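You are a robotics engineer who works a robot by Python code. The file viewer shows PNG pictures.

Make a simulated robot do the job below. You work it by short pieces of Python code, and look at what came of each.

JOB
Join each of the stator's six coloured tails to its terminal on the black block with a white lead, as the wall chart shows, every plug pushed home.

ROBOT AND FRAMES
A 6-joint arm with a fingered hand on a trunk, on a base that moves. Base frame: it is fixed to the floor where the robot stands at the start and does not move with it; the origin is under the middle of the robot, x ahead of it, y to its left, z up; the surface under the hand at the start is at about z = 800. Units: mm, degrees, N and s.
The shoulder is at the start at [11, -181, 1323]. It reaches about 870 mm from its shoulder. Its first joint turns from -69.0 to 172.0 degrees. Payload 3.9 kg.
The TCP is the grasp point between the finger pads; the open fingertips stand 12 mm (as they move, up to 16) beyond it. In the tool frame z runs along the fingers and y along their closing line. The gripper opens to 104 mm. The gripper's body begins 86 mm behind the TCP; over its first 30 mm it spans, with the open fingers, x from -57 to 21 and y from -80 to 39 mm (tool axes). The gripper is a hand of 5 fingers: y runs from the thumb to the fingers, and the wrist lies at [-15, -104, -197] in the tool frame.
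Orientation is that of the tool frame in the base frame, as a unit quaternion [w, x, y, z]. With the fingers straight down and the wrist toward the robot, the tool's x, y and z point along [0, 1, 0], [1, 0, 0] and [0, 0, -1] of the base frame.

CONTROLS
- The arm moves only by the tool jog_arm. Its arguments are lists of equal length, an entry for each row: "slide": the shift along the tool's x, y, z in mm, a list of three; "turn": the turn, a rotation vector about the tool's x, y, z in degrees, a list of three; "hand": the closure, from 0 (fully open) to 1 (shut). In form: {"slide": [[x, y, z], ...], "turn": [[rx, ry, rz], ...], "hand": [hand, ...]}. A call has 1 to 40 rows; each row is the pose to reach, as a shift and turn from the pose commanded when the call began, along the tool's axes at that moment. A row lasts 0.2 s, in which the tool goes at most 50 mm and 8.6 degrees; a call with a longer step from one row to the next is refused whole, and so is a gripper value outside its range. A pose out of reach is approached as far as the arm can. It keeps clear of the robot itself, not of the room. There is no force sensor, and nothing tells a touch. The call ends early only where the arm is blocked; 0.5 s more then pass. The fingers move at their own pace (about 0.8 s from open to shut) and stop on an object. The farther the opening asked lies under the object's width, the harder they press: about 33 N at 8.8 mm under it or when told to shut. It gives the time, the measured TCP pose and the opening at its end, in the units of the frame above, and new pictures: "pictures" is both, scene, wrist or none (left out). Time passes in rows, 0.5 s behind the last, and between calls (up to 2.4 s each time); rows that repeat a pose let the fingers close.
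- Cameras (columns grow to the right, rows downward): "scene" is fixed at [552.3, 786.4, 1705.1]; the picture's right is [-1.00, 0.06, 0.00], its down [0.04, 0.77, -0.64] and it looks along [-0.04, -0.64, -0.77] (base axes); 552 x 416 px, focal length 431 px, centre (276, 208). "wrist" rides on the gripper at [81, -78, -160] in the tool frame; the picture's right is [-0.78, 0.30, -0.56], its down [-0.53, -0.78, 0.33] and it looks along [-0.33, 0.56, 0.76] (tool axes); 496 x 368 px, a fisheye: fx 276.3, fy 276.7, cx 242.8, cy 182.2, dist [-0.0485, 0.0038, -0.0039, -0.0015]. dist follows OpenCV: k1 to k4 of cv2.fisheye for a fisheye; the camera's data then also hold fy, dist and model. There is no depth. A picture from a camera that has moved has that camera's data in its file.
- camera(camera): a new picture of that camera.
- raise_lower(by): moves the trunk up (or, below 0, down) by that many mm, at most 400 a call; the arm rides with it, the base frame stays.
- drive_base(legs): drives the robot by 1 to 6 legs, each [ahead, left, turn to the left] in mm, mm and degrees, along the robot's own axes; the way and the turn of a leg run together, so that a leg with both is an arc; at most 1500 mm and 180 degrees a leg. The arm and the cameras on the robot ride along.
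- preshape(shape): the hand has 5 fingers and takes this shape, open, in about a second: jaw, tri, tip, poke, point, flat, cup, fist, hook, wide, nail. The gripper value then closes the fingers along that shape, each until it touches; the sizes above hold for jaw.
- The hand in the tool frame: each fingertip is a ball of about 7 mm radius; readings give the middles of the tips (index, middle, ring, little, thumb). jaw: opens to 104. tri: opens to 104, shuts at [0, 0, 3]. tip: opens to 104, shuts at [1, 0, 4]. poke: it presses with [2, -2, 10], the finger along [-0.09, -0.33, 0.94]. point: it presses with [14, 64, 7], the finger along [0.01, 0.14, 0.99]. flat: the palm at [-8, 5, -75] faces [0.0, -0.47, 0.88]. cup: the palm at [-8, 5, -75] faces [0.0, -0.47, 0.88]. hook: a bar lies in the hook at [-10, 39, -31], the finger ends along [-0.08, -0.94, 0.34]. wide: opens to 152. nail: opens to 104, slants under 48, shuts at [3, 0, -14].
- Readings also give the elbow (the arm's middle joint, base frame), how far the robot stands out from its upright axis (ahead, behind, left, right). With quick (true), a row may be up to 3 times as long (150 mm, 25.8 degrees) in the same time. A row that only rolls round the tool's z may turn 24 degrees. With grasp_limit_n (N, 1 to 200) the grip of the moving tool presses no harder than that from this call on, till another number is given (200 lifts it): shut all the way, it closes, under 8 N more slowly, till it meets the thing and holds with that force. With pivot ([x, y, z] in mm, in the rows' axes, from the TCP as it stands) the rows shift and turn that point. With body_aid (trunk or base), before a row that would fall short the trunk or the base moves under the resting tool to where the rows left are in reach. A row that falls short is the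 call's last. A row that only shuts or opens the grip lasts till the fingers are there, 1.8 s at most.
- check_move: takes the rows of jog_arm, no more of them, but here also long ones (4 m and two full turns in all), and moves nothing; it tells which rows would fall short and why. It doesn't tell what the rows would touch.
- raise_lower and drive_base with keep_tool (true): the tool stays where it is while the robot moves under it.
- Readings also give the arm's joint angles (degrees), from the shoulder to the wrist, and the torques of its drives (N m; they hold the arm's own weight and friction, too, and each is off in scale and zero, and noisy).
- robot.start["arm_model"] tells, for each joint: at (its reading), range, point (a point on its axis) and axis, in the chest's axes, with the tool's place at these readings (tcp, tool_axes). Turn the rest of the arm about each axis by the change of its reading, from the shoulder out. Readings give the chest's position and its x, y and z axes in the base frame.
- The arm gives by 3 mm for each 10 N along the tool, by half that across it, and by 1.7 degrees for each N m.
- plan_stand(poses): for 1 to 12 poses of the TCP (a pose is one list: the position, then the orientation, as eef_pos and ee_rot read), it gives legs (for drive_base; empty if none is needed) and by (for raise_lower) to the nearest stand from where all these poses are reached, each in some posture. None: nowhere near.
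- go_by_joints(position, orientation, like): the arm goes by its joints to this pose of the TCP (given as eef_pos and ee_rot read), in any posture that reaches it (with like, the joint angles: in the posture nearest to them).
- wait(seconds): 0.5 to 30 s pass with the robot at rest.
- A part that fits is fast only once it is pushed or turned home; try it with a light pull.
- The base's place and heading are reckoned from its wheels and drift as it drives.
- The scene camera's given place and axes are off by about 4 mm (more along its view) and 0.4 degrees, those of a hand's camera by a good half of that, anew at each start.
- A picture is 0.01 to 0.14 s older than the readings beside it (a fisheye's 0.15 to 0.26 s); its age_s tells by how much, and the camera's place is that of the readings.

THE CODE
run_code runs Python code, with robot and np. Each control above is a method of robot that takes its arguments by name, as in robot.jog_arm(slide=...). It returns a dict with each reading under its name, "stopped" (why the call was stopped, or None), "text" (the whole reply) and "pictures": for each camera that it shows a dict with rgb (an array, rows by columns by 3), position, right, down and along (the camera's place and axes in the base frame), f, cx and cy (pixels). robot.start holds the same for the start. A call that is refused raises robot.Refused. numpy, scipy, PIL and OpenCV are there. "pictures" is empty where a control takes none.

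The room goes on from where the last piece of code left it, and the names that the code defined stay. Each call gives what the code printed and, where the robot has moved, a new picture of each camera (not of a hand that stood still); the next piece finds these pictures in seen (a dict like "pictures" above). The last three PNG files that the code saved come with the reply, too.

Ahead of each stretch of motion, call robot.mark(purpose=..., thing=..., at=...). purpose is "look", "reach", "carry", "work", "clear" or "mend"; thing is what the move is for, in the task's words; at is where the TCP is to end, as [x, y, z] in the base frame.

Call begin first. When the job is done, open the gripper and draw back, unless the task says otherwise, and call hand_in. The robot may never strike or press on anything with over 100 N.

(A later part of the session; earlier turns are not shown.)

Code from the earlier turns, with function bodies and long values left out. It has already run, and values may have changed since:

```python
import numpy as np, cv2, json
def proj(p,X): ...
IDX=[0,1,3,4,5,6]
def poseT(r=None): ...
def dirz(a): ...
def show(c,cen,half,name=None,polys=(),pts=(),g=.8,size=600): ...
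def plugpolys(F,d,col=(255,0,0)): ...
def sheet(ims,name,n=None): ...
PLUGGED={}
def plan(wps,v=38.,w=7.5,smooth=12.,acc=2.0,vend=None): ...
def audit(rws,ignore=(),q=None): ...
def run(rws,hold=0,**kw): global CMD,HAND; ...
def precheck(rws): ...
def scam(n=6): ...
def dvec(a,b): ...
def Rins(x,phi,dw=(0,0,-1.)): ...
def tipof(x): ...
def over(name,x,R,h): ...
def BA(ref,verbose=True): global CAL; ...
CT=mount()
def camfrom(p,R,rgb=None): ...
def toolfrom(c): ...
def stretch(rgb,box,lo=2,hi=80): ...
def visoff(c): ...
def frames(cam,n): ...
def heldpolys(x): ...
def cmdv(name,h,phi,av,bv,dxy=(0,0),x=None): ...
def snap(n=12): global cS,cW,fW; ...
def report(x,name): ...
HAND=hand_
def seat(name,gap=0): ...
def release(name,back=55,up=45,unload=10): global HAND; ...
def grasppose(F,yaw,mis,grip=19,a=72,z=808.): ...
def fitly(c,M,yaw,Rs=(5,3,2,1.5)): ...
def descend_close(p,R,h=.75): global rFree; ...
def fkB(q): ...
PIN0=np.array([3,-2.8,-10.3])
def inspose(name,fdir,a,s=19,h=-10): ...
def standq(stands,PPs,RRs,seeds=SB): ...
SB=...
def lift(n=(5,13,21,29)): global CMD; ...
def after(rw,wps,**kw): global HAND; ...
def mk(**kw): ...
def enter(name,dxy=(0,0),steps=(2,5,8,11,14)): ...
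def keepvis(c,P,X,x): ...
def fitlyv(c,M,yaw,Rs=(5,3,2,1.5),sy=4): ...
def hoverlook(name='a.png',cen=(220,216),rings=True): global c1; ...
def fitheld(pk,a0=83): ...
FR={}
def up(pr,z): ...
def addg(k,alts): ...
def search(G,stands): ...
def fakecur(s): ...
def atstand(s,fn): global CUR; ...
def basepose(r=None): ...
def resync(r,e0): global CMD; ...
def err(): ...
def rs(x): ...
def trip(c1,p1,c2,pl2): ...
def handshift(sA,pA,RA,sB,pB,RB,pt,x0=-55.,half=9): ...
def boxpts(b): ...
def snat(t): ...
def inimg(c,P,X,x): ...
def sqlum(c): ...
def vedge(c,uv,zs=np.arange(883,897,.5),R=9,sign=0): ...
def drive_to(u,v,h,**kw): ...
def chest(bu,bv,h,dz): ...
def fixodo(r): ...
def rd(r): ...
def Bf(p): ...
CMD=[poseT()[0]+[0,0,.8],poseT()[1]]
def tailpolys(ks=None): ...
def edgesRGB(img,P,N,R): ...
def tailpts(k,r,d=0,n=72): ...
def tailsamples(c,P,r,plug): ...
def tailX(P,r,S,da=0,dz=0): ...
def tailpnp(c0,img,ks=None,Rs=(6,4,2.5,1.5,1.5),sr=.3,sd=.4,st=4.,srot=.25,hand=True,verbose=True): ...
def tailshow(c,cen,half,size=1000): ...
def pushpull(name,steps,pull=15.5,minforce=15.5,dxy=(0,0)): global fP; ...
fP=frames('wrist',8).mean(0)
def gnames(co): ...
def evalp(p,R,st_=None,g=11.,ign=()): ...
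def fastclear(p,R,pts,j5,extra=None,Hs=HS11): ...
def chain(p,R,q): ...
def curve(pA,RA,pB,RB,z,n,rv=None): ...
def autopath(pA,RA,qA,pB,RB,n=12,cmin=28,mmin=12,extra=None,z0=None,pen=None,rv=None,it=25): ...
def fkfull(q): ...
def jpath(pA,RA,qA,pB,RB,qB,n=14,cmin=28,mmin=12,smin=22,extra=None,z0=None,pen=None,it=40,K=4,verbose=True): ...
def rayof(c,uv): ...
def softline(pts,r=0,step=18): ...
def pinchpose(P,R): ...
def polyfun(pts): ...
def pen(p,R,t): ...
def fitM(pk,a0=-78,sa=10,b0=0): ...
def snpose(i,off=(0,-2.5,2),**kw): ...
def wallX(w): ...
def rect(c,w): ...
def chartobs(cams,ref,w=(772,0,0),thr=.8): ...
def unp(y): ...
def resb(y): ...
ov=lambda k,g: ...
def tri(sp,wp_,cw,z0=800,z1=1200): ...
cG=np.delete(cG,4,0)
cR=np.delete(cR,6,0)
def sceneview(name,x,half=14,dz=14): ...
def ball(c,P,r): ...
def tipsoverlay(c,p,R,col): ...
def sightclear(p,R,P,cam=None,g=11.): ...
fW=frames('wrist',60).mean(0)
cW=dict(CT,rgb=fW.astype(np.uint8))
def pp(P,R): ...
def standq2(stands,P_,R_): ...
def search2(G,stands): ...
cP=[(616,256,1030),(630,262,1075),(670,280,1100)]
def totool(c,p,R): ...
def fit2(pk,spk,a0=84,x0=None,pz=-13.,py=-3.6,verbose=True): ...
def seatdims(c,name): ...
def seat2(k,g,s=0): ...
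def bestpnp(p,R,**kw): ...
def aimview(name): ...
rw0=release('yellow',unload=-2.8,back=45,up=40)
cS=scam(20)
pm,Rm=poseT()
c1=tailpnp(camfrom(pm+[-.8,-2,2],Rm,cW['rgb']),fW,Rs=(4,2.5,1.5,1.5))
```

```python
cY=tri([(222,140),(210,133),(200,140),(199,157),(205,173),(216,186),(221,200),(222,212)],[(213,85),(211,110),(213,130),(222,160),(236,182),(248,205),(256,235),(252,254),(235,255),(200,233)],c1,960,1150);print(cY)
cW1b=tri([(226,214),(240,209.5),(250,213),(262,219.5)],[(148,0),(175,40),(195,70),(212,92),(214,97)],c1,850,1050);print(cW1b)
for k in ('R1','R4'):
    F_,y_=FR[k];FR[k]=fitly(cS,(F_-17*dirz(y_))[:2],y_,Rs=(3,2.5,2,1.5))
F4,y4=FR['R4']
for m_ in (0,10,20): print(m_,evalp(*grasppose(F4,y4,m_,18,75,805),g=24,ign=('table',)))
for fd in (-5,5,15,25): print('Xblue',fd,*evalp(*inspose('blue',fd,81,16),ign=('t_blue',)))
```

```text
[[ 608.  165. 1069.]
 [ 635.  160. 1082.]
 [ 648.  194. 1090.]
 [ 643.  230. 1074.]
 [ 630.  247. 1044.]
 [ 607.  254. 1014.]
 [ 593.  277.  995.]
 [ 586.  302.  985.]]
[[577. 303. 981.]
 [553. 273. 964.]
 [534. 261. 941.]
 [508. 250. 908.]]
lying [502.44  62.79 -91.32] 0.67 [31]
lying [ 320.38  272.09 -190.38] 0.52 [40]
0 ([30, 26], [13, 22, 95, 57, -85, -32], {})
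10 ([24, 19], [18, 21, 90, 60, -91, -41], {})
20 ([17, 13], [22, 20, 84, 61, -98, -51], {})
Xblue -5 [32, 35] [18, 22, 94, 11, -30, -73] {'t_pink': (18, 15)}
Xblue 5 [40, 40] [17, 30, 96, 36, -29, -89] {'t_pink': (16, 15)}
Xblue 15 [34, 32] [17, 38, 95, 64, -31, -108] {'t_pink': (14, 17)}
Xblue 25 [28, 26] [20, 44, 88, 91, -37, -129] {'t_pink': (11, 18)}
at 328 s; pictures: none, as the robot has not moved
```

```python
print(CMD[0],poseT()[0],HAND,PLUGGED)
gp=grasppose(F4+[-1.5,2.5,0],y4,2,18,75,805)
SOFT=softline(cG,2)+softline(cR,2)+softline(cP,2)+softline(np.vstack([[614,143,1025],cY]),2)+softline(np.vstack([cW1b,[[485,238,872],[465,238,845]]]),2)
b_,Q_=standq([tuple(basepose())+(-95,)],np.array([gp[0]]),np.array([gp[1]]),SB);print(b_,Q_)
wp=jpath(CMD[0],CMD[1],np.array(CUR['joint angles']),*up(gp,65),Q_[0,0],cmin=35,n=14)
rw=plan([(p_,R_,.76) for p_,R_ in wp]+[(*up(gp,22),.76)],v=34,w=7.4,smooth=8,acc=3)
print([p_.round().astype(int).tolist() for p_,R_,h_ in rw])
audit(rw)
if precheck(rw):
    robot.mark(purpose='reach',thing="free plug of the W1 lead",at=Bf(gp[0]))
    r=run(rw)
    snap(8);ch=camfrom(CMD[0]+[0,0,poseT()[0][2]-CMD[0][2]],CMD[1],cW['rgb'])
    F4n,y4n=fitlyv(ch,(F4-17*dirz(y4))[:2]+[-1.5,2.5],y4,sy=15);print(F4n-F4)
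    sheet([show(ch,proj(ch,F4-17*dirz(y4)),50,polys=plugpolys(F4n,dirz(y4n)),size=900,g=.7),show(cS,(290,215),80,size=900,g=.7)],'b.png')
```

```text
[ 580.57  137.9  1038.9 ] [ 582.96  138.78 1041.3 ] 0.77 {'V2': 1, 'U2': 1, 'W2': 1, 'W1': 1, 'V1': 1, 'U1': 1, 'red': 1, 'green': 1, 'purple': 1, 'yellow': 1}
[[28.59]] [[[ 14.26  21.22   0.    94.59  57.44 -86.41 -33.43]]]
cost 707 clear [39 35 35 45 58 65 76 83 85 85 88 86 73 62] sv [36 43 50 56 62 66 69 72 75 78 80 83 86 89] margin [10 12 13 15 16 19 22 26 29 33 35 31 26 22]
[[577, 142, 1036], [567, 153, 1030], [551, 166, 1020], [533, 178, 1008], [514, 187, 995], [495, 195, 981], [476, 203, 966], [458, 212, 951], [440, 222, 937], [421, 232, 923], [401, 241, 909], [381, 249, 896], [361, 257, 883], [341, 266, 870], [322, 275, 857], [318, 277, 835], [318, 277, 819], [318, 277, 813]]
18 rows; joint margins [78.14  8.92 40.23 58.16 23.24 49.7 ] end q [ 18.3   21.99  96.85  57.98 -88.93 -30.72] | near: {'table': (19.3, 'row17', 's0')}
check: every row is in reach
t 332.4 T [320.69 276.64 815.7 ] gap 24.8 q [ 19.   21.8  96.8  57.9 -89.6 -30.3] stop None
   meas-cmd [ 2.39 -0.11  2.62] rot [0.   0.26 0.17] tips [2.4, 20.2, -14.4] [2.2, -20.0, -14.9] tau [12.27  6.84  7.5   0.06  0.33 -0.08]
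lying [ 319.13  273.61 -192.02] 0.46 [96]
[-1.15  2.    0.  ]
at 332 s; pictures: scene, wrist, b.png
```

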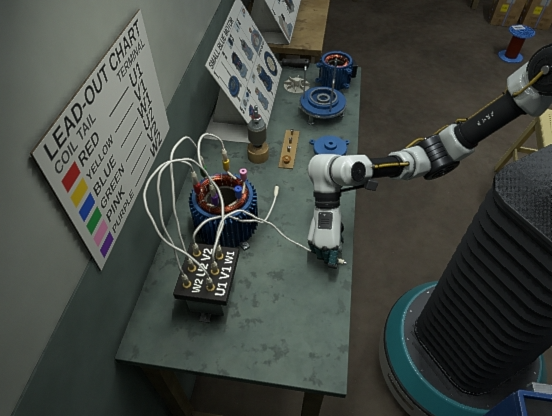

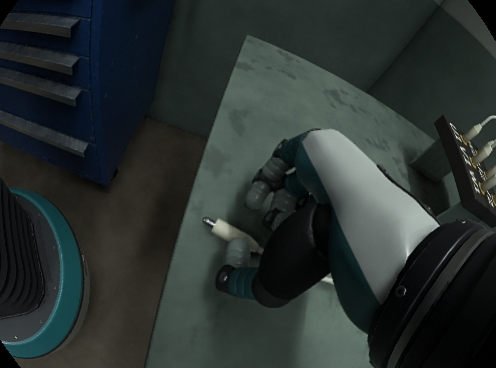

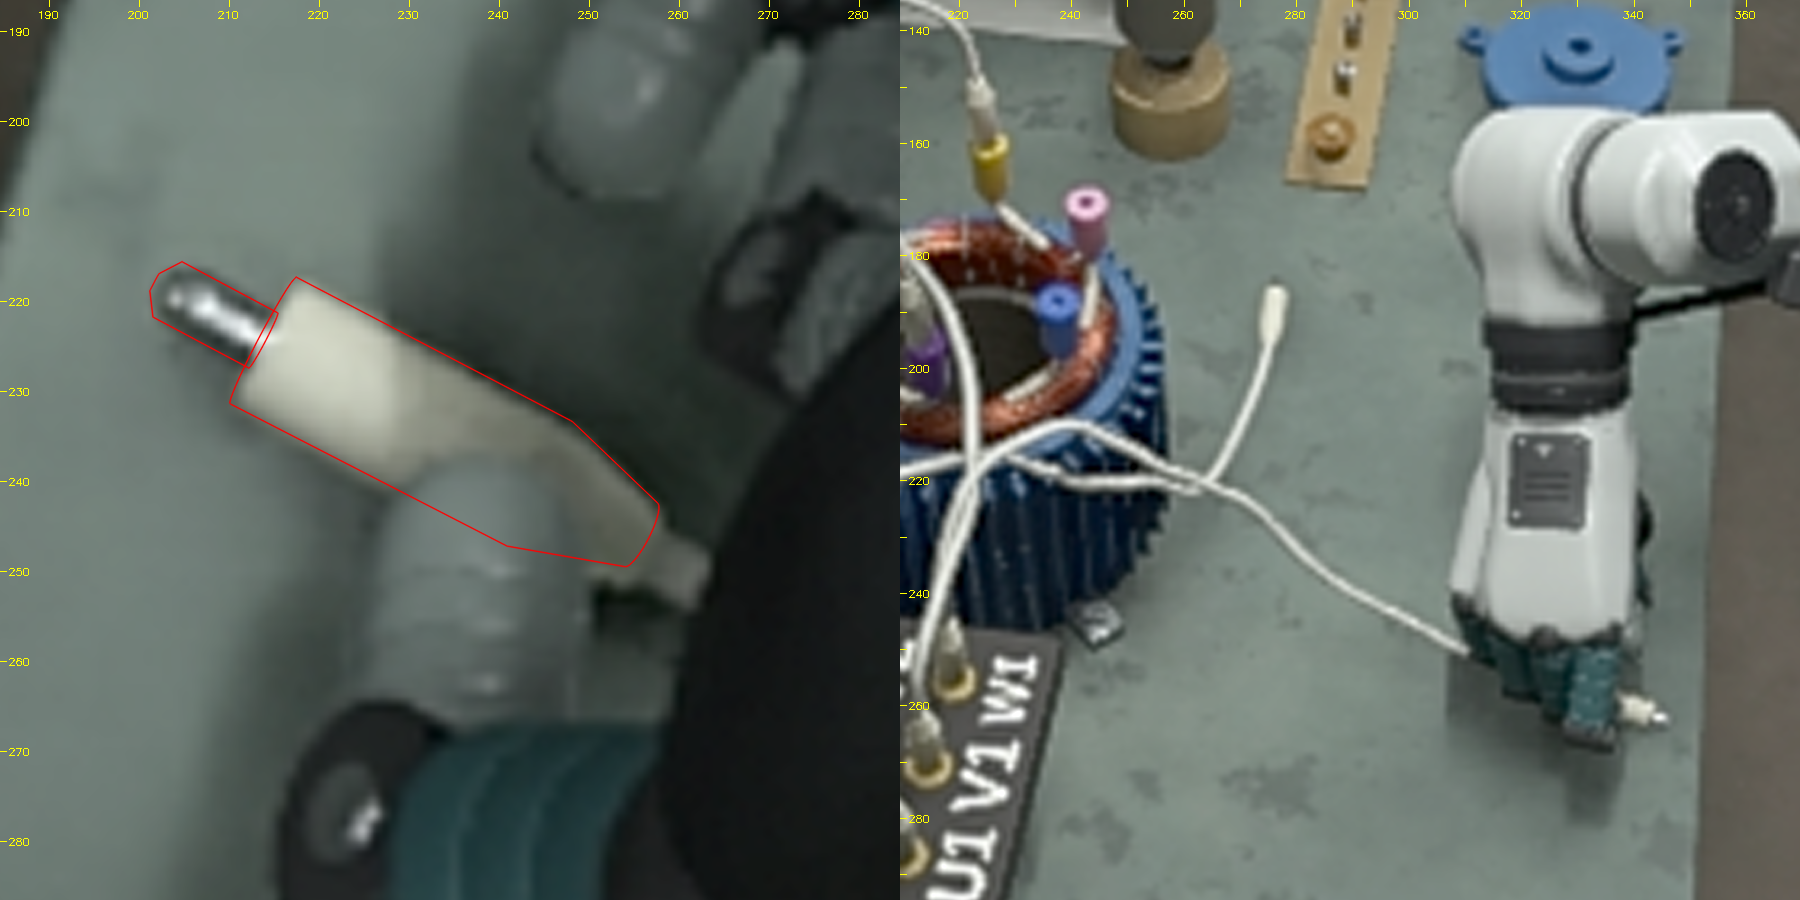

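```python
gp=grasppose(F4n,y4n,2,18.5,75,804.3)
robot.mark(purpose='reach',thing="free plug of the W1 lead",at=Bf(gp[0]))
descend_close(*gp,h=.76)
snap(8)
sheet([show(cW,(238,224),50,size=900,g=.6),show(cS,(290,215),80,size=900,g=.7)],'b.png')
HX=np.array([20.5,-5,-9.,79.,-2]);PHI=108
Rend=Rins(np.r_[0,0,0,79,0],PHI);hov=(over('blue',HX,Rend,24)+[-1.8,1,-4.5],Rend)
lf=lift();pL,RD,_=lf[-1];qL=audit(lf)
PS=pL+RD@PIN0;PE=hov[0]+Rend@PIN0
way=[(330,255,930),(365,215,1050),(440,195,1140),(525,205,1185),(575,222,1160),(578,229,1090)]
des=polyfun([PS]+way+[PE]);ex=np.array([np.r_[tipof(HX),3]])
SOFT=softline(cG,2)+softline(cR,2)+softline(cP,2)+softline(np.vstack([[614,143,1025],cY]),2)
b_,Q_=standq([tuple(basepose())+(-95,)],np.array([hov[0]]),np.array([hov[1]]),SB);print(b_,Q_)
wp=jpath(pL,RD,qL,*hov,Q_[0,0],n=20,K=6,pen=pen,cmin=20,mmin=10,smin=30,extra=ex,it=25)
W1top=CAL['pts']['W1']+[0,0,38]
for i,((p_,R_),q) in enumerate(zip(wp,jpath.Q)):
    rear=p_+R_@(HX[:3]-36*dvec(*HX[3:]));print(i,(p_+R_@PIN0).round(),round(np.linalg.norm(rear-W1top)),'pin',(R_@dvec(*HX[3:])).round(2),'y',R_[:,1].round(2),q[IDX].round())
```

```text
t 335.2 T [320.73 276.45 792.9 ] gap 7.2 q [ 17.6  21.   94.7  56.3 -86.2 -31.9] stop None
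   meas-cmd [1.63 0.77 2.52] rot [ 0.12 -0.24 -0.08] tips [3.2, 9.1, -13.9] [2.8, -13.4, -17.0] tau [11.83  6.29  6.83  0.01  0.27 -0.07]
force (1.4, array([ 0.07, -0.6 ,  1.95]))
4 rows; joint margins [ 82.99  31.58  45.38 105.72  26.71 140.44] end q [ 17.58  22.95  98.62  58.28 -88.29 -28.3 ] | near: {'table': (1.4, 'row0', 's0')}
[[31.57]] [[[  20.18   40.43    0.     95.96   66.92  -36.29 -105.9 ]]]
cost 1277 clear [ 57  88 117 144 165 175 187 185 184 183 170 156 143 127 108  84  57  34  31  16] sv [87 80 73 66 60 54 49 46 43 43 45 50 56 64 72 70 64 59 55 51] margin [25 23 22 22 23 23 22 21 19 18 18 18 19 21 24 26 29 31 32 32]
0 [323. 268. 862.] 275 pin [-1.    0.07 -0.01] y [0.11 0.99 0.05] [ 18.  25. 103.  60. -90. -29.]
1 [326. 263. 892.] 267 pin [-1.    0.02 -0.09] y [0.05 1.   0.06] [ 19.  28. 108.  61. -92. -30.]
2 [330. 255. 922.] 263 pin [-0.98 -0.03 -0.17] y [-0.    1.    0.06] [ 20.  31. 112.  63. -93. -30.]
3 [336. 247. 952.] 262 pin [-0.96 -0.07 -0.26] y [-0.05  1.    0.06] [ 21.  35. 116.  65. -93. -31.]
4 [344. 237. 982.] 264 pin [-0.93 -0.11 -0.34] y [-0.1   0.99  0.05] [ 22.  39. 119.  67. -92. -32.]
5 [ 353.  228. 1012.] 268 pin [-0.89 -0.15 -0.42] y [-0.14  0.99  0.04] [ 24.  44. 121.  70. -91. -34.]
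6 [ 365.  220. 1040.] 275 pin [-0.84 -0.18 -0.51] y [-0.18  0.98  0.02] [ 26.  48. 122.  72. -89. -37.]
7 [ 380.  212. 1066.] 281 pin [-0.79 -0.2  -0.59] y [-0.21  0.98  0.  ] [ 28.  51. 122.  72. -87. -40.]
8 [ 397.  205. 1090.] 288 pin [-0.72 -0.2  -0.66] y [-0.22  0.98 -0.01] [ 30.  53. 122.  71. -86. -43.]
9 [ 417.  200. 1113.] 294 pin [-0.66 -0.2  -0.73] y [-0.22  0.98 -0.02] [ 32.  54. 120.  70. -84. -47.]
10 [ 440.  197. 1135.] 301 pin [-0.59 -0.18 -0.79] y [-0.22  0.97 -0.01] [ 35.  54. 117.  69. -82. -51.]
11 [ 466.  197. 1155.] 306 pin [-0.53 -0.16 -0.84] y [-0.24  0.97  0.01] [ 38.  54. 113.  69. -79. -57.]
12 [ 494.  201. 1171.] 309 pin [-0.45 -0.12 -0.88] y [-0.27  0.96  0.05] [ 40.  53. 108.  70. -75. -64.]
13 [ 523.  206. 1179.] 307 pin [-0.37 -0.06 -0.93] y [-0.29  0.95  0.1 ] [ 41.  51. 103.  70. -69. -71.]
14 [ 549.  213. 1174.] 296 pin [-0.28 -0.   -0.96] y [-0.29  0.95  0.12] [ 41.  48.  99.  69. -62. -78.]
15 [ 569.  220. 1156.] 276 pin [-0.19  0.03 -0.98] y [-0.28  0.95  0.12] [ 38.  46.  97.  66. -54. -84.]
16 [ 578.  225. 1128.] 249 pin [-0.1   0.04 -0.99] y [-0.27  0.96  0.1 ] [ 35.  43.  96.  63. -47. -90.]
17 [ 578.  229. 1096.] 221 pin [-0.04  0.02 -1.  ] y [-0.27  0.96  0.06] [ 31.  41.  96.  62. -42. -95.]
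18 [ 573.  232. 1064.] 195 pin [-0.01 -0.01 -1.  ] y [-0.28  0.96  0.03] [  27.   40.   96.   64.  -39. -101.]
19 [ 565.  233. 1033.] 173 pin [ 0.01 -0.03 -1.  ] y [-0.31  0.95  0.  ] [  24.   40.   95.   67.  -37. -107.]
at 335 s; pictures: scene, wrist, b.png
```

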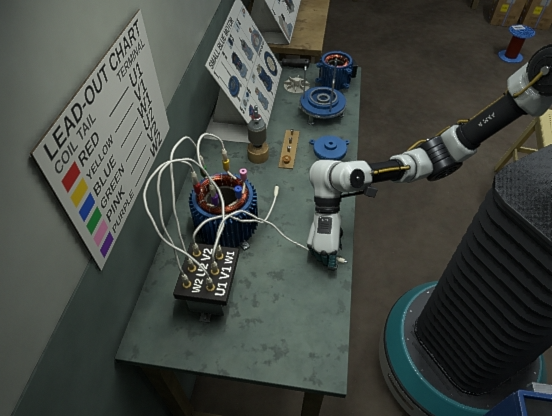

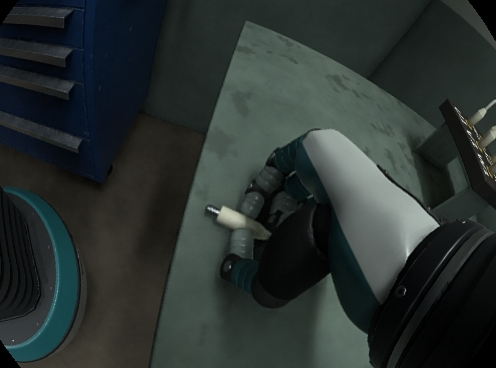

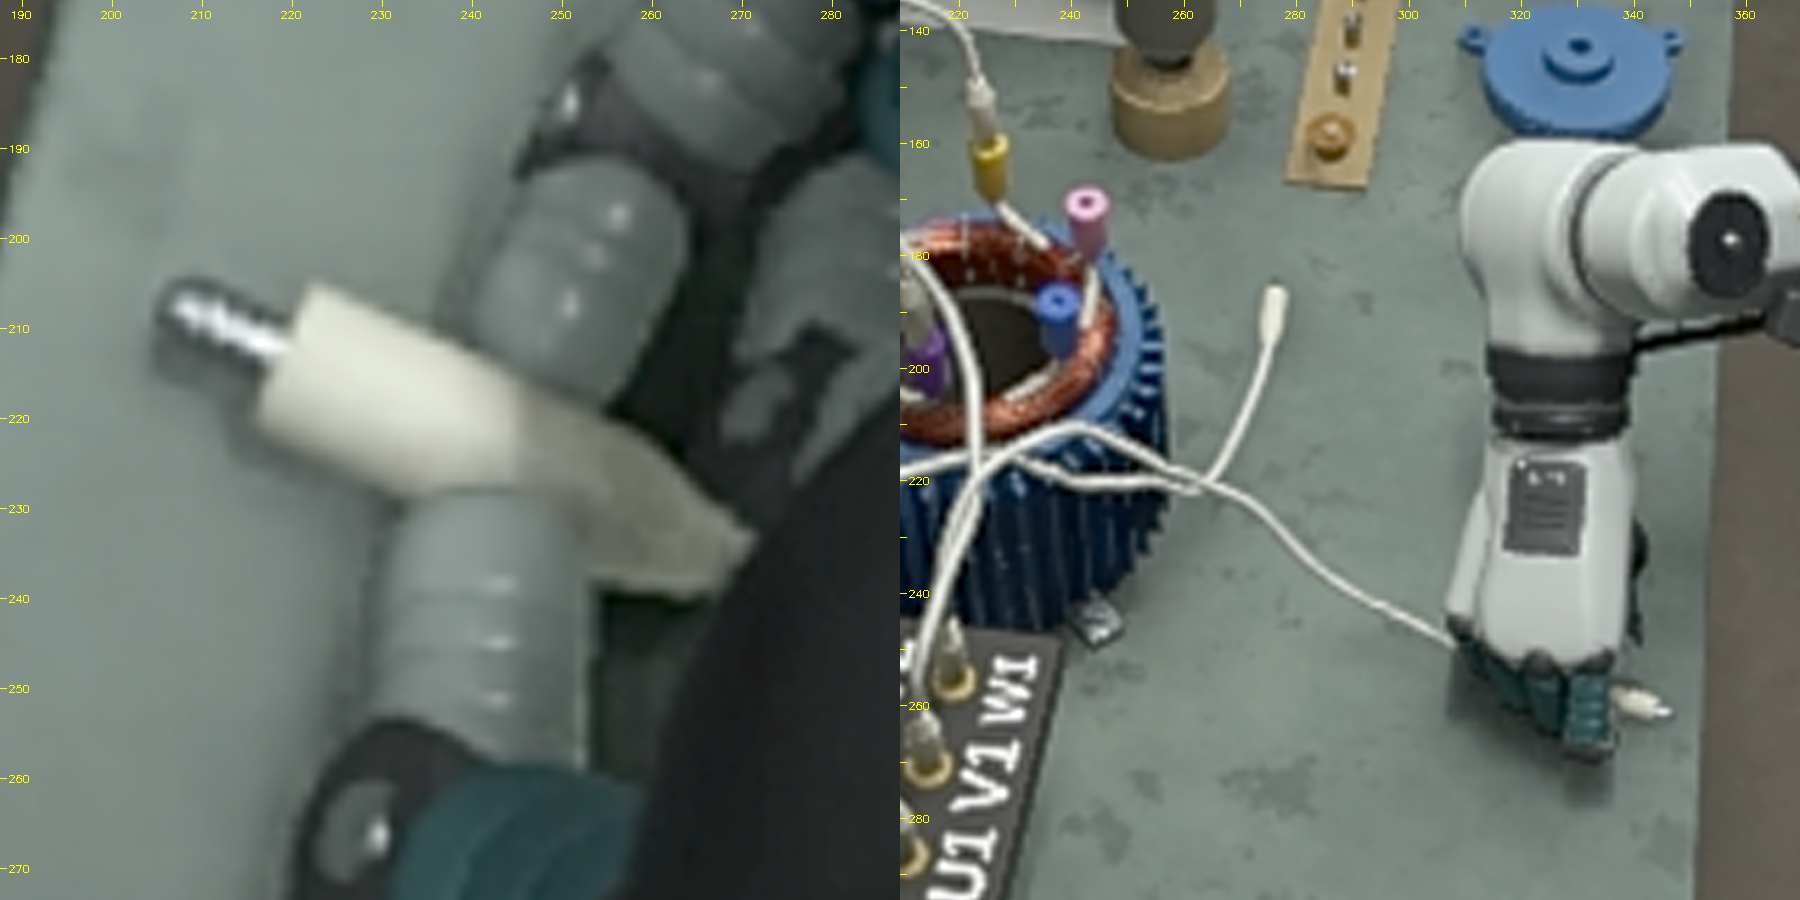

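```python
rw=after(lf,[(p_,R_,1.) for p_,R_ in wp],v=27,w=6,smooth=8,acc=3)
audit(rw)
if precheck(rw):
    robot.mark(purpose='carry',thing="W1 lead's plug to the blue tail",at=Bf(hov[0]))
    run(rw[:4],grasp_limit_n=5)
    r=run(rw[4:],grasp_limit_n=18)
    frames('wrist',10);snap(40);fS=frames('scene',60).mean(0);cS=dict(cS,rgb=fS.astype(np.uint8));pm,Rm=poseT()
    c1=tailpnp(camfrom(pm+[-1,-2,2],Rm,cW['rgb']),fW,Rs=(5,4,2.5,1.5,1.5));OFF=visoff(c1);print(OFF[0])
    sheet([tailshow(c1,(248,184),184,size=900),show(cS,(225,190),90,size=900,g=.7)],'a.png')
    pv,Rv=toolfrom(c1)
    sheet([show(dict(CT,rgb=stretch(fW,(205,200,268,245),1,97)),(236,224),36,size=950,g=.8),show(cS,proj(cS,pv+Rv@PIN0),16,size=950,g=.7)],'b.png')
```

```text
30 rows; joint margins [82.99 17.71 22.18 92.   22.42 65.35] end q [  23.84   39.98   95.09   67.05  -37.11 -106.65] | near: {'table': (1.4, 'row0', 's0')}
check: every row is in reach
t 336.5 T [320.38 276.17 821.7 ] gap 6.8 q [ 18.1  22.4  98.9  57.5 -88.8 -28. ] stop None
   meas-cmd [1.28 0.5  2.32] rot [ 0.12 -0.24 -0.08] tips [3.0, 10.5, -12.3] [2.4, -13.3, -15.4] tau [13.08  6.82  7.    0.09  0.24 -0.04]
t 342.1 T [ 578.06  240.03 1036.3 ] gap 5.1 q [  24.8   39.2   95.2   65.5  -38.1 -105.8] stop None
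   meas-cmd [3.47 1.26 2.01] rot [ 0.13  0.18 -0.07] tips [3.8, 7.5, -13.6] [2.4, -13.3, -15.4] tau [13.74 10.93  6.89 -0.32  0.73  0.07]
tails [-0.51 -0.87 -0.46  0.3  -0.08 -0.06] r 7.99 {'purple': (array([-0.08,  0.1 ,  0.03]), 21), 'red': (array([-0.  , -0.  , -0.08]), 12), 'green': (array([ 0.04, -0.11,  0.06]), 19), 'yellow': (array([-0.07,  0.25, -0.03]), 35), 'pink': (array([ 0.08, -0.21,  0.24]), 34), 'blue': (array([ 0.04, -0.01, -0.22]), 34)} rms 0.22 sd [0.77 0.5  0.23]
[ 1.94 -1.74  3.6 ]
at 342 s; pictures: scene, wrist, a.png, b.png
```

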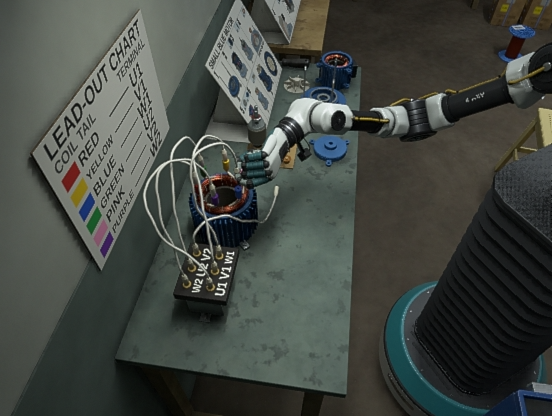

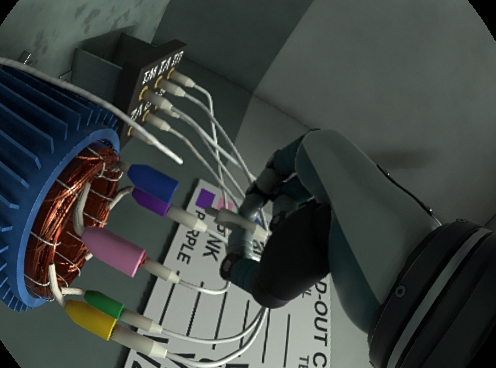

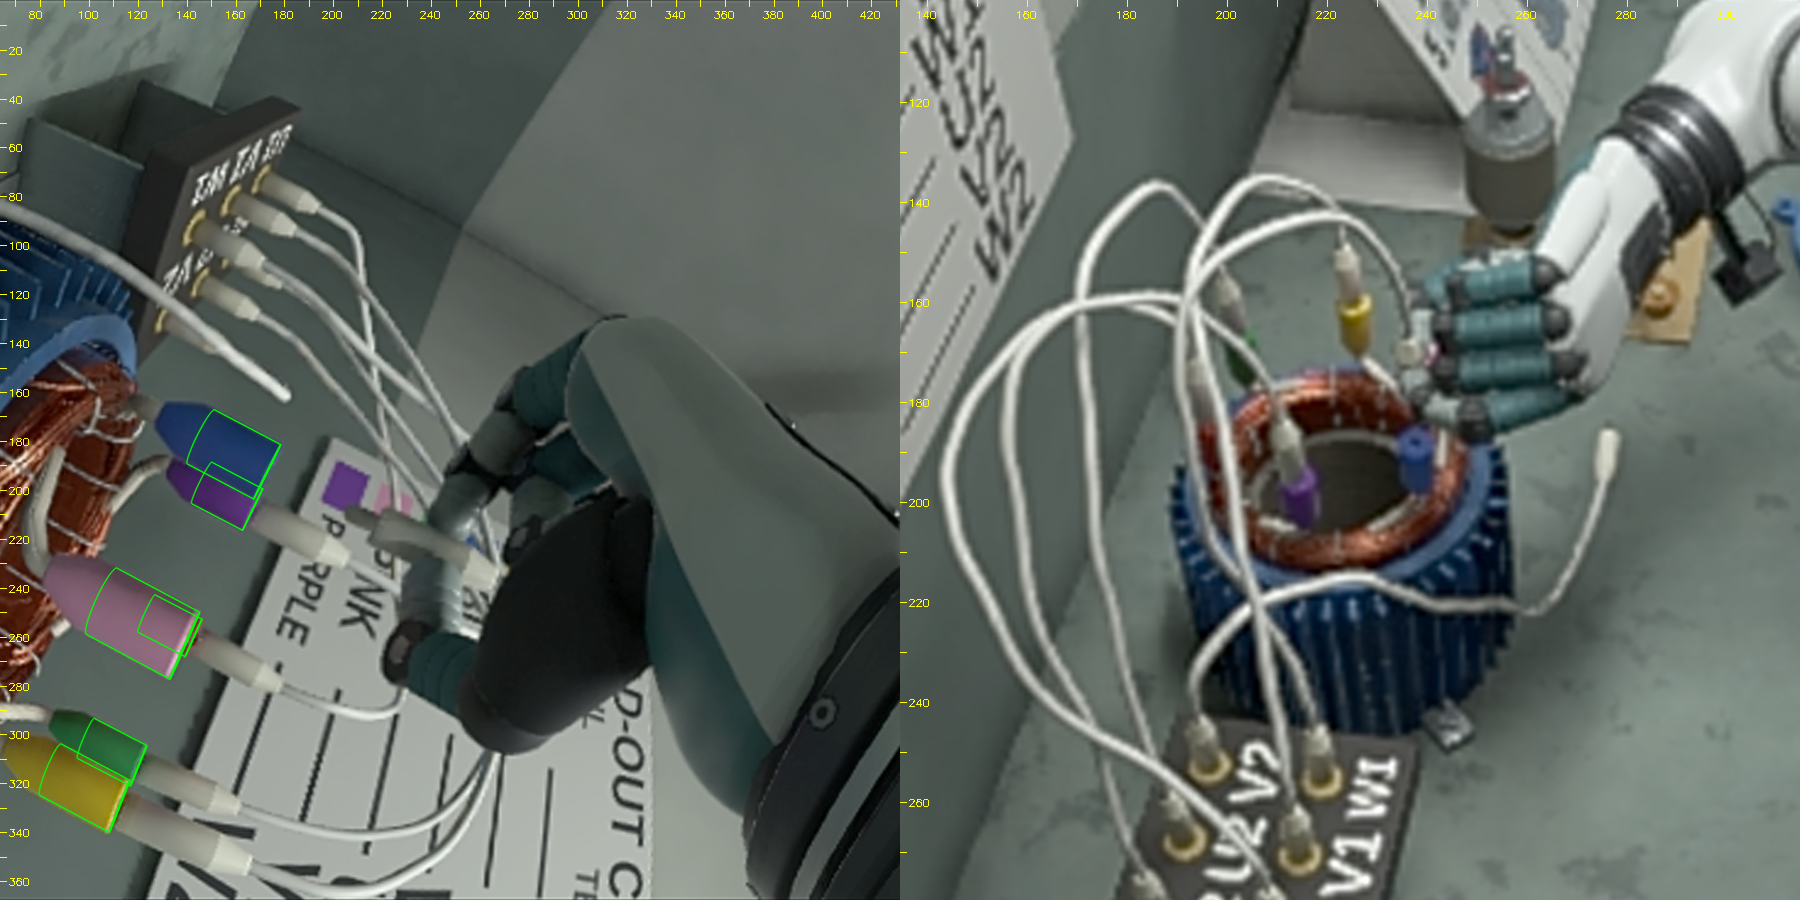

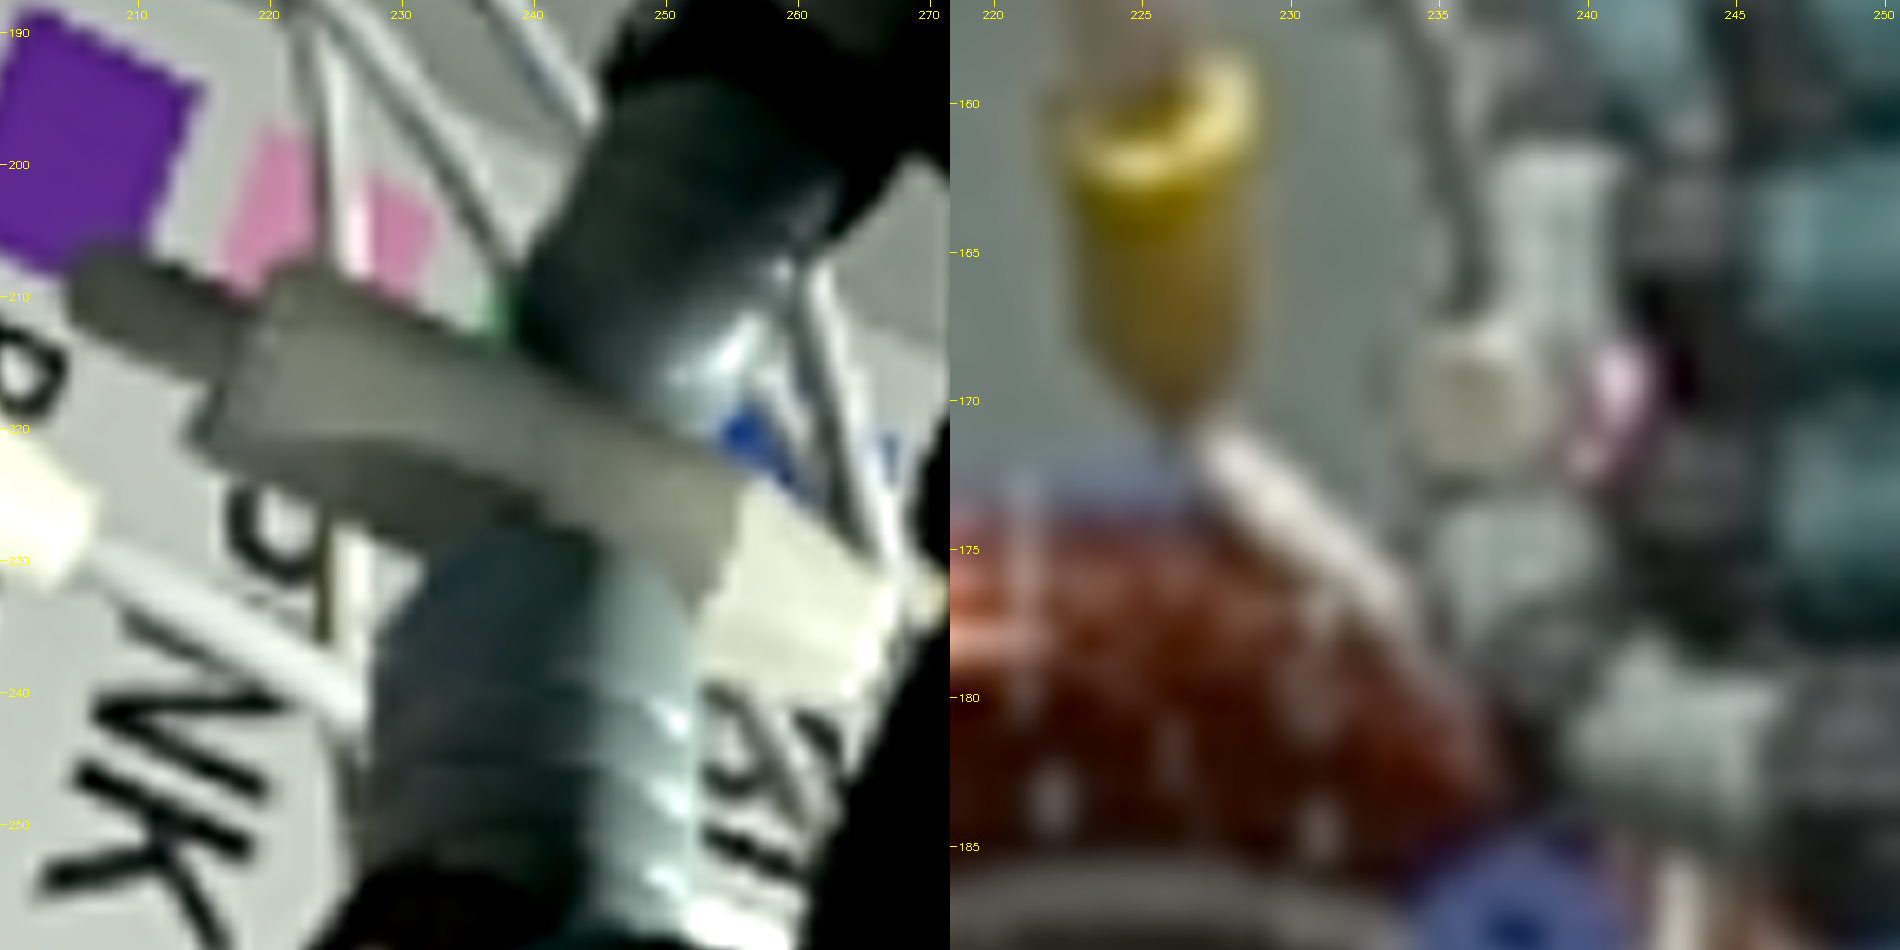

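```python
pk=mk(tip=[(204.8,208.4)],pinside=[(212,206.8),(216,208.9),(207.5,213.3),(212.5,215.8)],side=[(227,208.8),(234,212.3),(251,221.3),(219,223.7),(229,228.8)],rim=[(213.9,220.2),(220.6,208.2),(219.3,214.6),(216.6,219.6)],rim2=[(255.8,225),(254.8,230),(252.8,234.5)],rear=[(265.5,235.3)])
xw=fitheld(pk,80);report(xw,'blue')
xb=fit2(pk,dict(rear=[(236.0,167.4)],axis=[(236.1,170.3)]),80);report(xb,'blue')
sheet([show(dict(CT,rgb=stretch(fW,(205,200,268,245),1,97)),(236,224),36,polys=heldpolys(xb),size=640,g=.8)]+sceneview('blue',xb,14,38),'b.png')
```

```text
held [19.95 -2.9  -6.55 77.66  0.36] +- [0.48 0.54 1.02 1.75 0.99] tip [29.72 -2.84 -4.41] grip from face 16.9 res [ 0.02 -1.41  0.1  -0.07  0.17  0.2   0.03 -0.01 -1.45 -1.57 -0.98  1.28 -0.4  -0.33 -0.23 -0.55  0.3   0.84 -1.29  0.87  0.01 -0.1   0.01 -0.03 -0.07 -0.58
  0.  ]
tip - socket [ 1.91  2.72 23.14] lean [1.06 1.19]
held [20.71 -3.76 -8.17 76.91  0.47] +- [0.43 0.48 0.9  1.72 0.97] tip [30.45 -3.68 -5.91] grip from face 17.9 res [-0.57 -1.55  0.13 -0.08 -0.03  0.04 -0.23 -0.35 -2.02 -1.81 -1.11  1.07 -0.69  0.24  0.23 -1.22 -0.27  0.27 -0.8   0.92 -0.59 -1.    0.61  0.2  -0.32  0.02
 -0.04 -0.08 -0.39  0.  ]
tip - socket [ 0.64  1.43 22.71] lean [1.75 1.52]
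at 342 s; pictures: b.png
```

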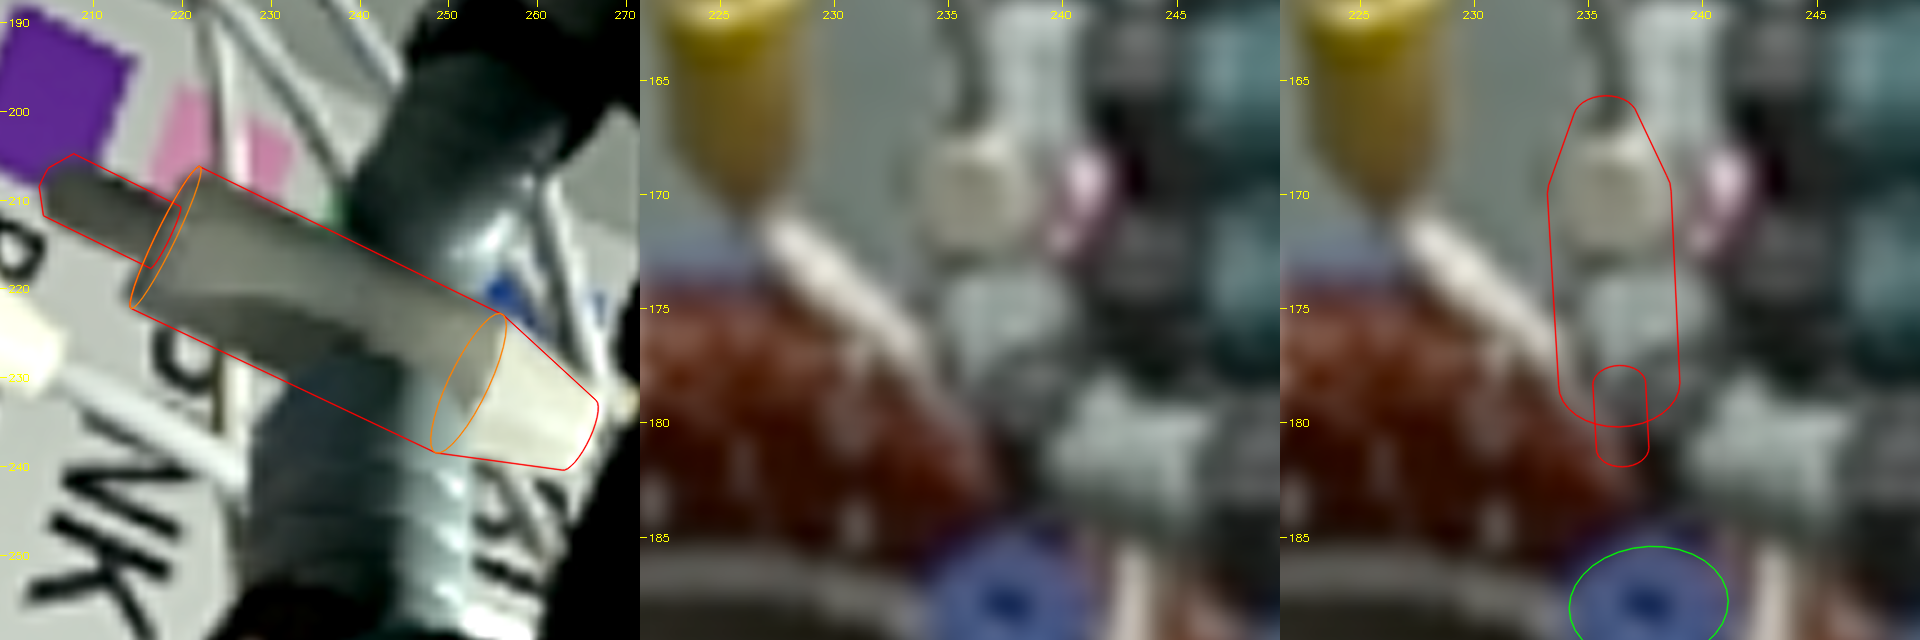

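```python
HX=xb.copy()
p,R=cmdv('blue',3,PHI,78,0,(-0.3,-0.3))
print(evalp(p+OFF[0]-[0,0,16],R,ign=('t_blue',)))
rw=plan([(p,R,1.)],v=9,w=2.5);audit(rw,ignore=('t_blue',))
pmA,RmA=poseT();cmdA=CMD[0].copy()
robot.mark(purpose='carry',thing="W1 lead's plug to the blue tail",at=Bf(p))
r=run(rw,grasp_limit_n=18);rB=CUR
frames('wrist',3);snap(24);fS=frames('scene',40).mean(0);cS=dict(cS,rgb=fS.astype(np.uint8));pm,Rm=poseT()
c1=bestpnp(CMD[0]+OFF[0]+(pm-CMD[0])-(pmA-cmdA),OFF[1]@CMD[1]);OFF=visoff(c1);print(OFF[0])
report(HX,'blue')
sheet([aimview('blue'),tailshow(c1,(180,260),110,size=900)],'a.png')
sheet(sceneview('blue',HX,14,20),'b.png')
```

```text
([33, 30], [19, 39, 93, 70, -35, -111], {'t_pink': (14, 17)})
5 rows; joint margins [88.97 32.16 48.81 96.19 77.86 63.48] end q [  22.97   39.29   93.94   67.81  -37.   -108.52] | near: {}
t 343.4 T [ 576.8   237.64 1017.5 ] gap 5.1 q [  23.7   38.7   93.9   66.5  -37.5 -108. ] stop None
   meas-cmd [2.74 0.21 3.16] rot [ 0.04 -0.13 -0.29] tips [3.8, 7.5, -13.6] [2.4, -13.3, -15.4] tau [13.05 10.24  6.74 -0.26  0.9  -0.03]
0 160 [ 2.44 -2.64  5.27]
-1.5 142 [ 2.51 -2.8   4.07]
1.5 162 [ 2.43 -2.68  5.38]
-3 136 [ 2.82 -3.11  3.25]
tails [ 1.3   0.09 -1.05 -0.28 -0.28 -0.09] r 7.94 {'purple': (array([-0.11,  0.14, -0.02]), 19), 'red': (array([0., 0., 0.]), 0), 'green': (array([ 0.04, -0.11, -0.04]), 19), 'yellow': (array([-0.04,  0.26, -0.12]), 38), 'pink': (array([ 0.02, -0.3 ,  0.03]), 37), 'blue': (array([ 0.03, -0.  ,  0.16]), 34)} rms 0.21 sd [0.7  0.47 0.23]
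[ 2.43 -2.68  5.38]
tip - socket [ 0.32 -1.36  4.76] lean [1.17 0.5 ]
at 343 s; pictures: scene, wrist, a.png, b.png
```

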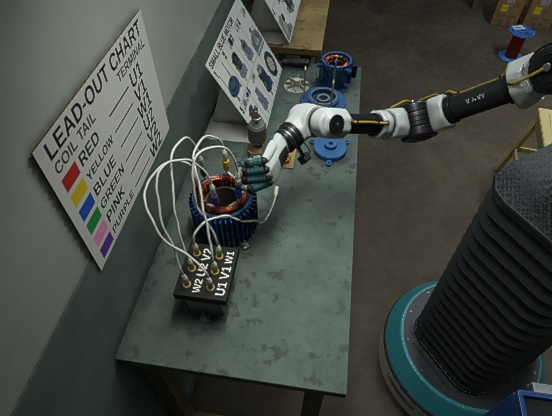

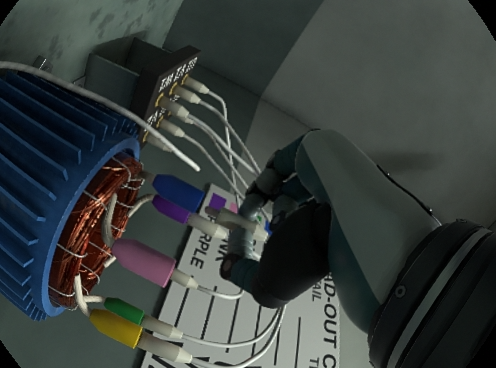

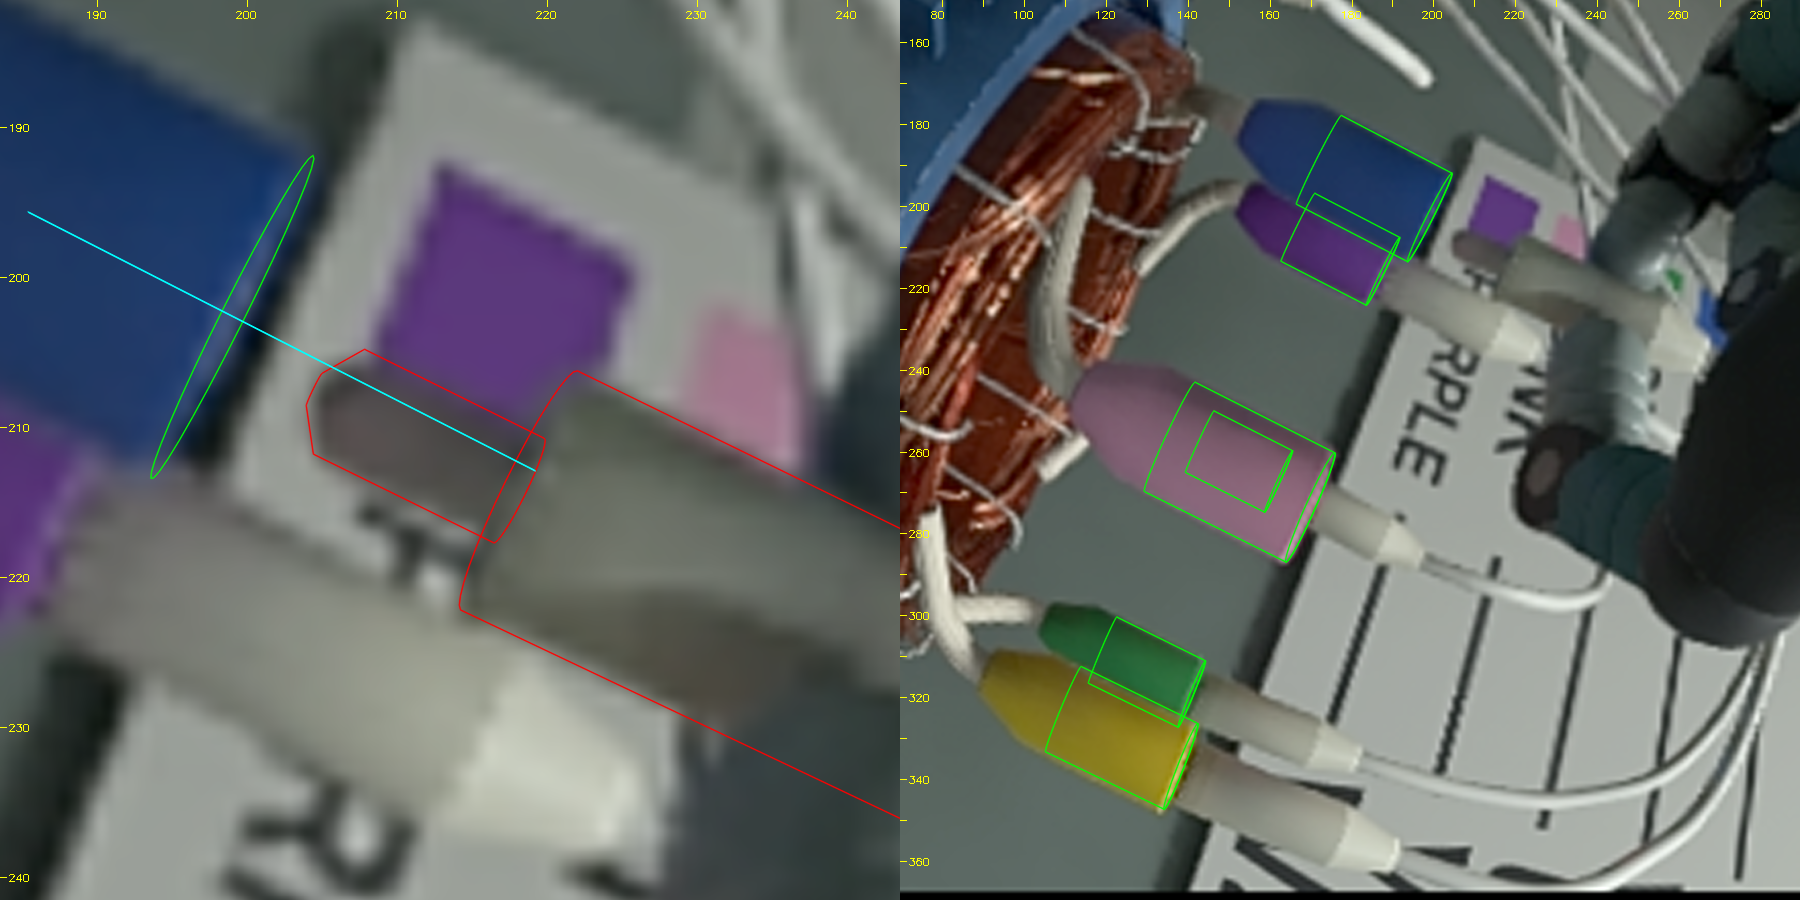

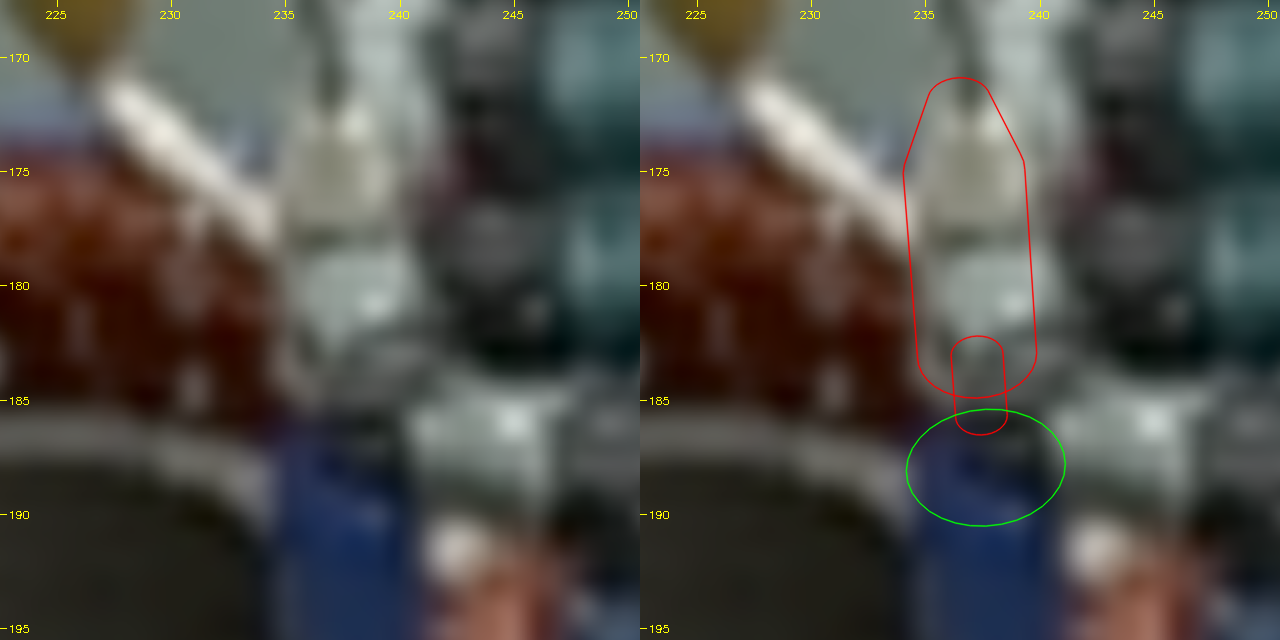

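```python
import inspect
tv,f=enter('blue',(-0.8,1.6),(2,5,8.5,12,15))
snap(12)
im=show(cW,(228,220),40)
print(type(im))
try:
    sheet([im]+sceneview('blue',HX)) 
except Exception as e:
    print(e)
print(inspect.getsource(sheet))
```

```text
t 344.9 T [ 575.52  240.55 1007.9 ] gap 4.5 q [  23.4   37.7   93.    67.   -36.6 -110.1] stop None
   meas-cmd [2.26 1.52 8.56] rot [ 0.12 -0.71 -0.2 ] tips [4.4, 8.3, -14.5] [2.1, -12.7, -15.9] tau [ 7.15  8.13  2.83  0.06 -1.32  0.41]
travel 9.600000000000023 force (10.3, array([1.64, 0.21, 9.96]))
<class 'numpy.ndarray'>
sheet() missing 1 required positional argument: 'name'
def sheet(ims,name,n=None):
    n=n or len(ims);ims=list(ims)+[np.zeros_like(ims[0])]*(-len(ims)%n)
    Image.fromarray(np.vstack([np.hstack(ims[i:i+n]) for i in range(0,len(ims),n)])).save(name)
at 345 s; pictures: scene, wrist
```

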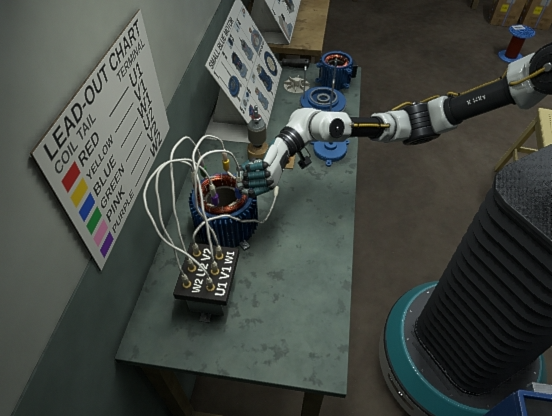

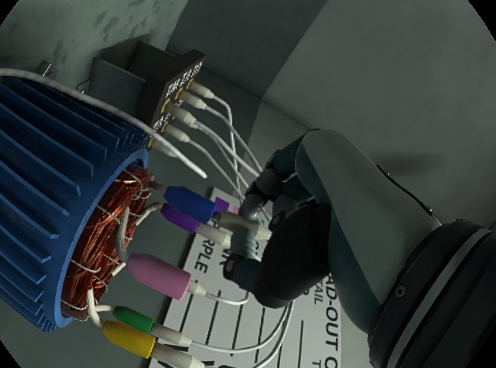

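```python
im=show(cW,(222,215),36,size=640,g=.7)
sheet([im]+sceneview('blue',HX),'a.png')
```

```text
at 345 s; pictures: a.png
```

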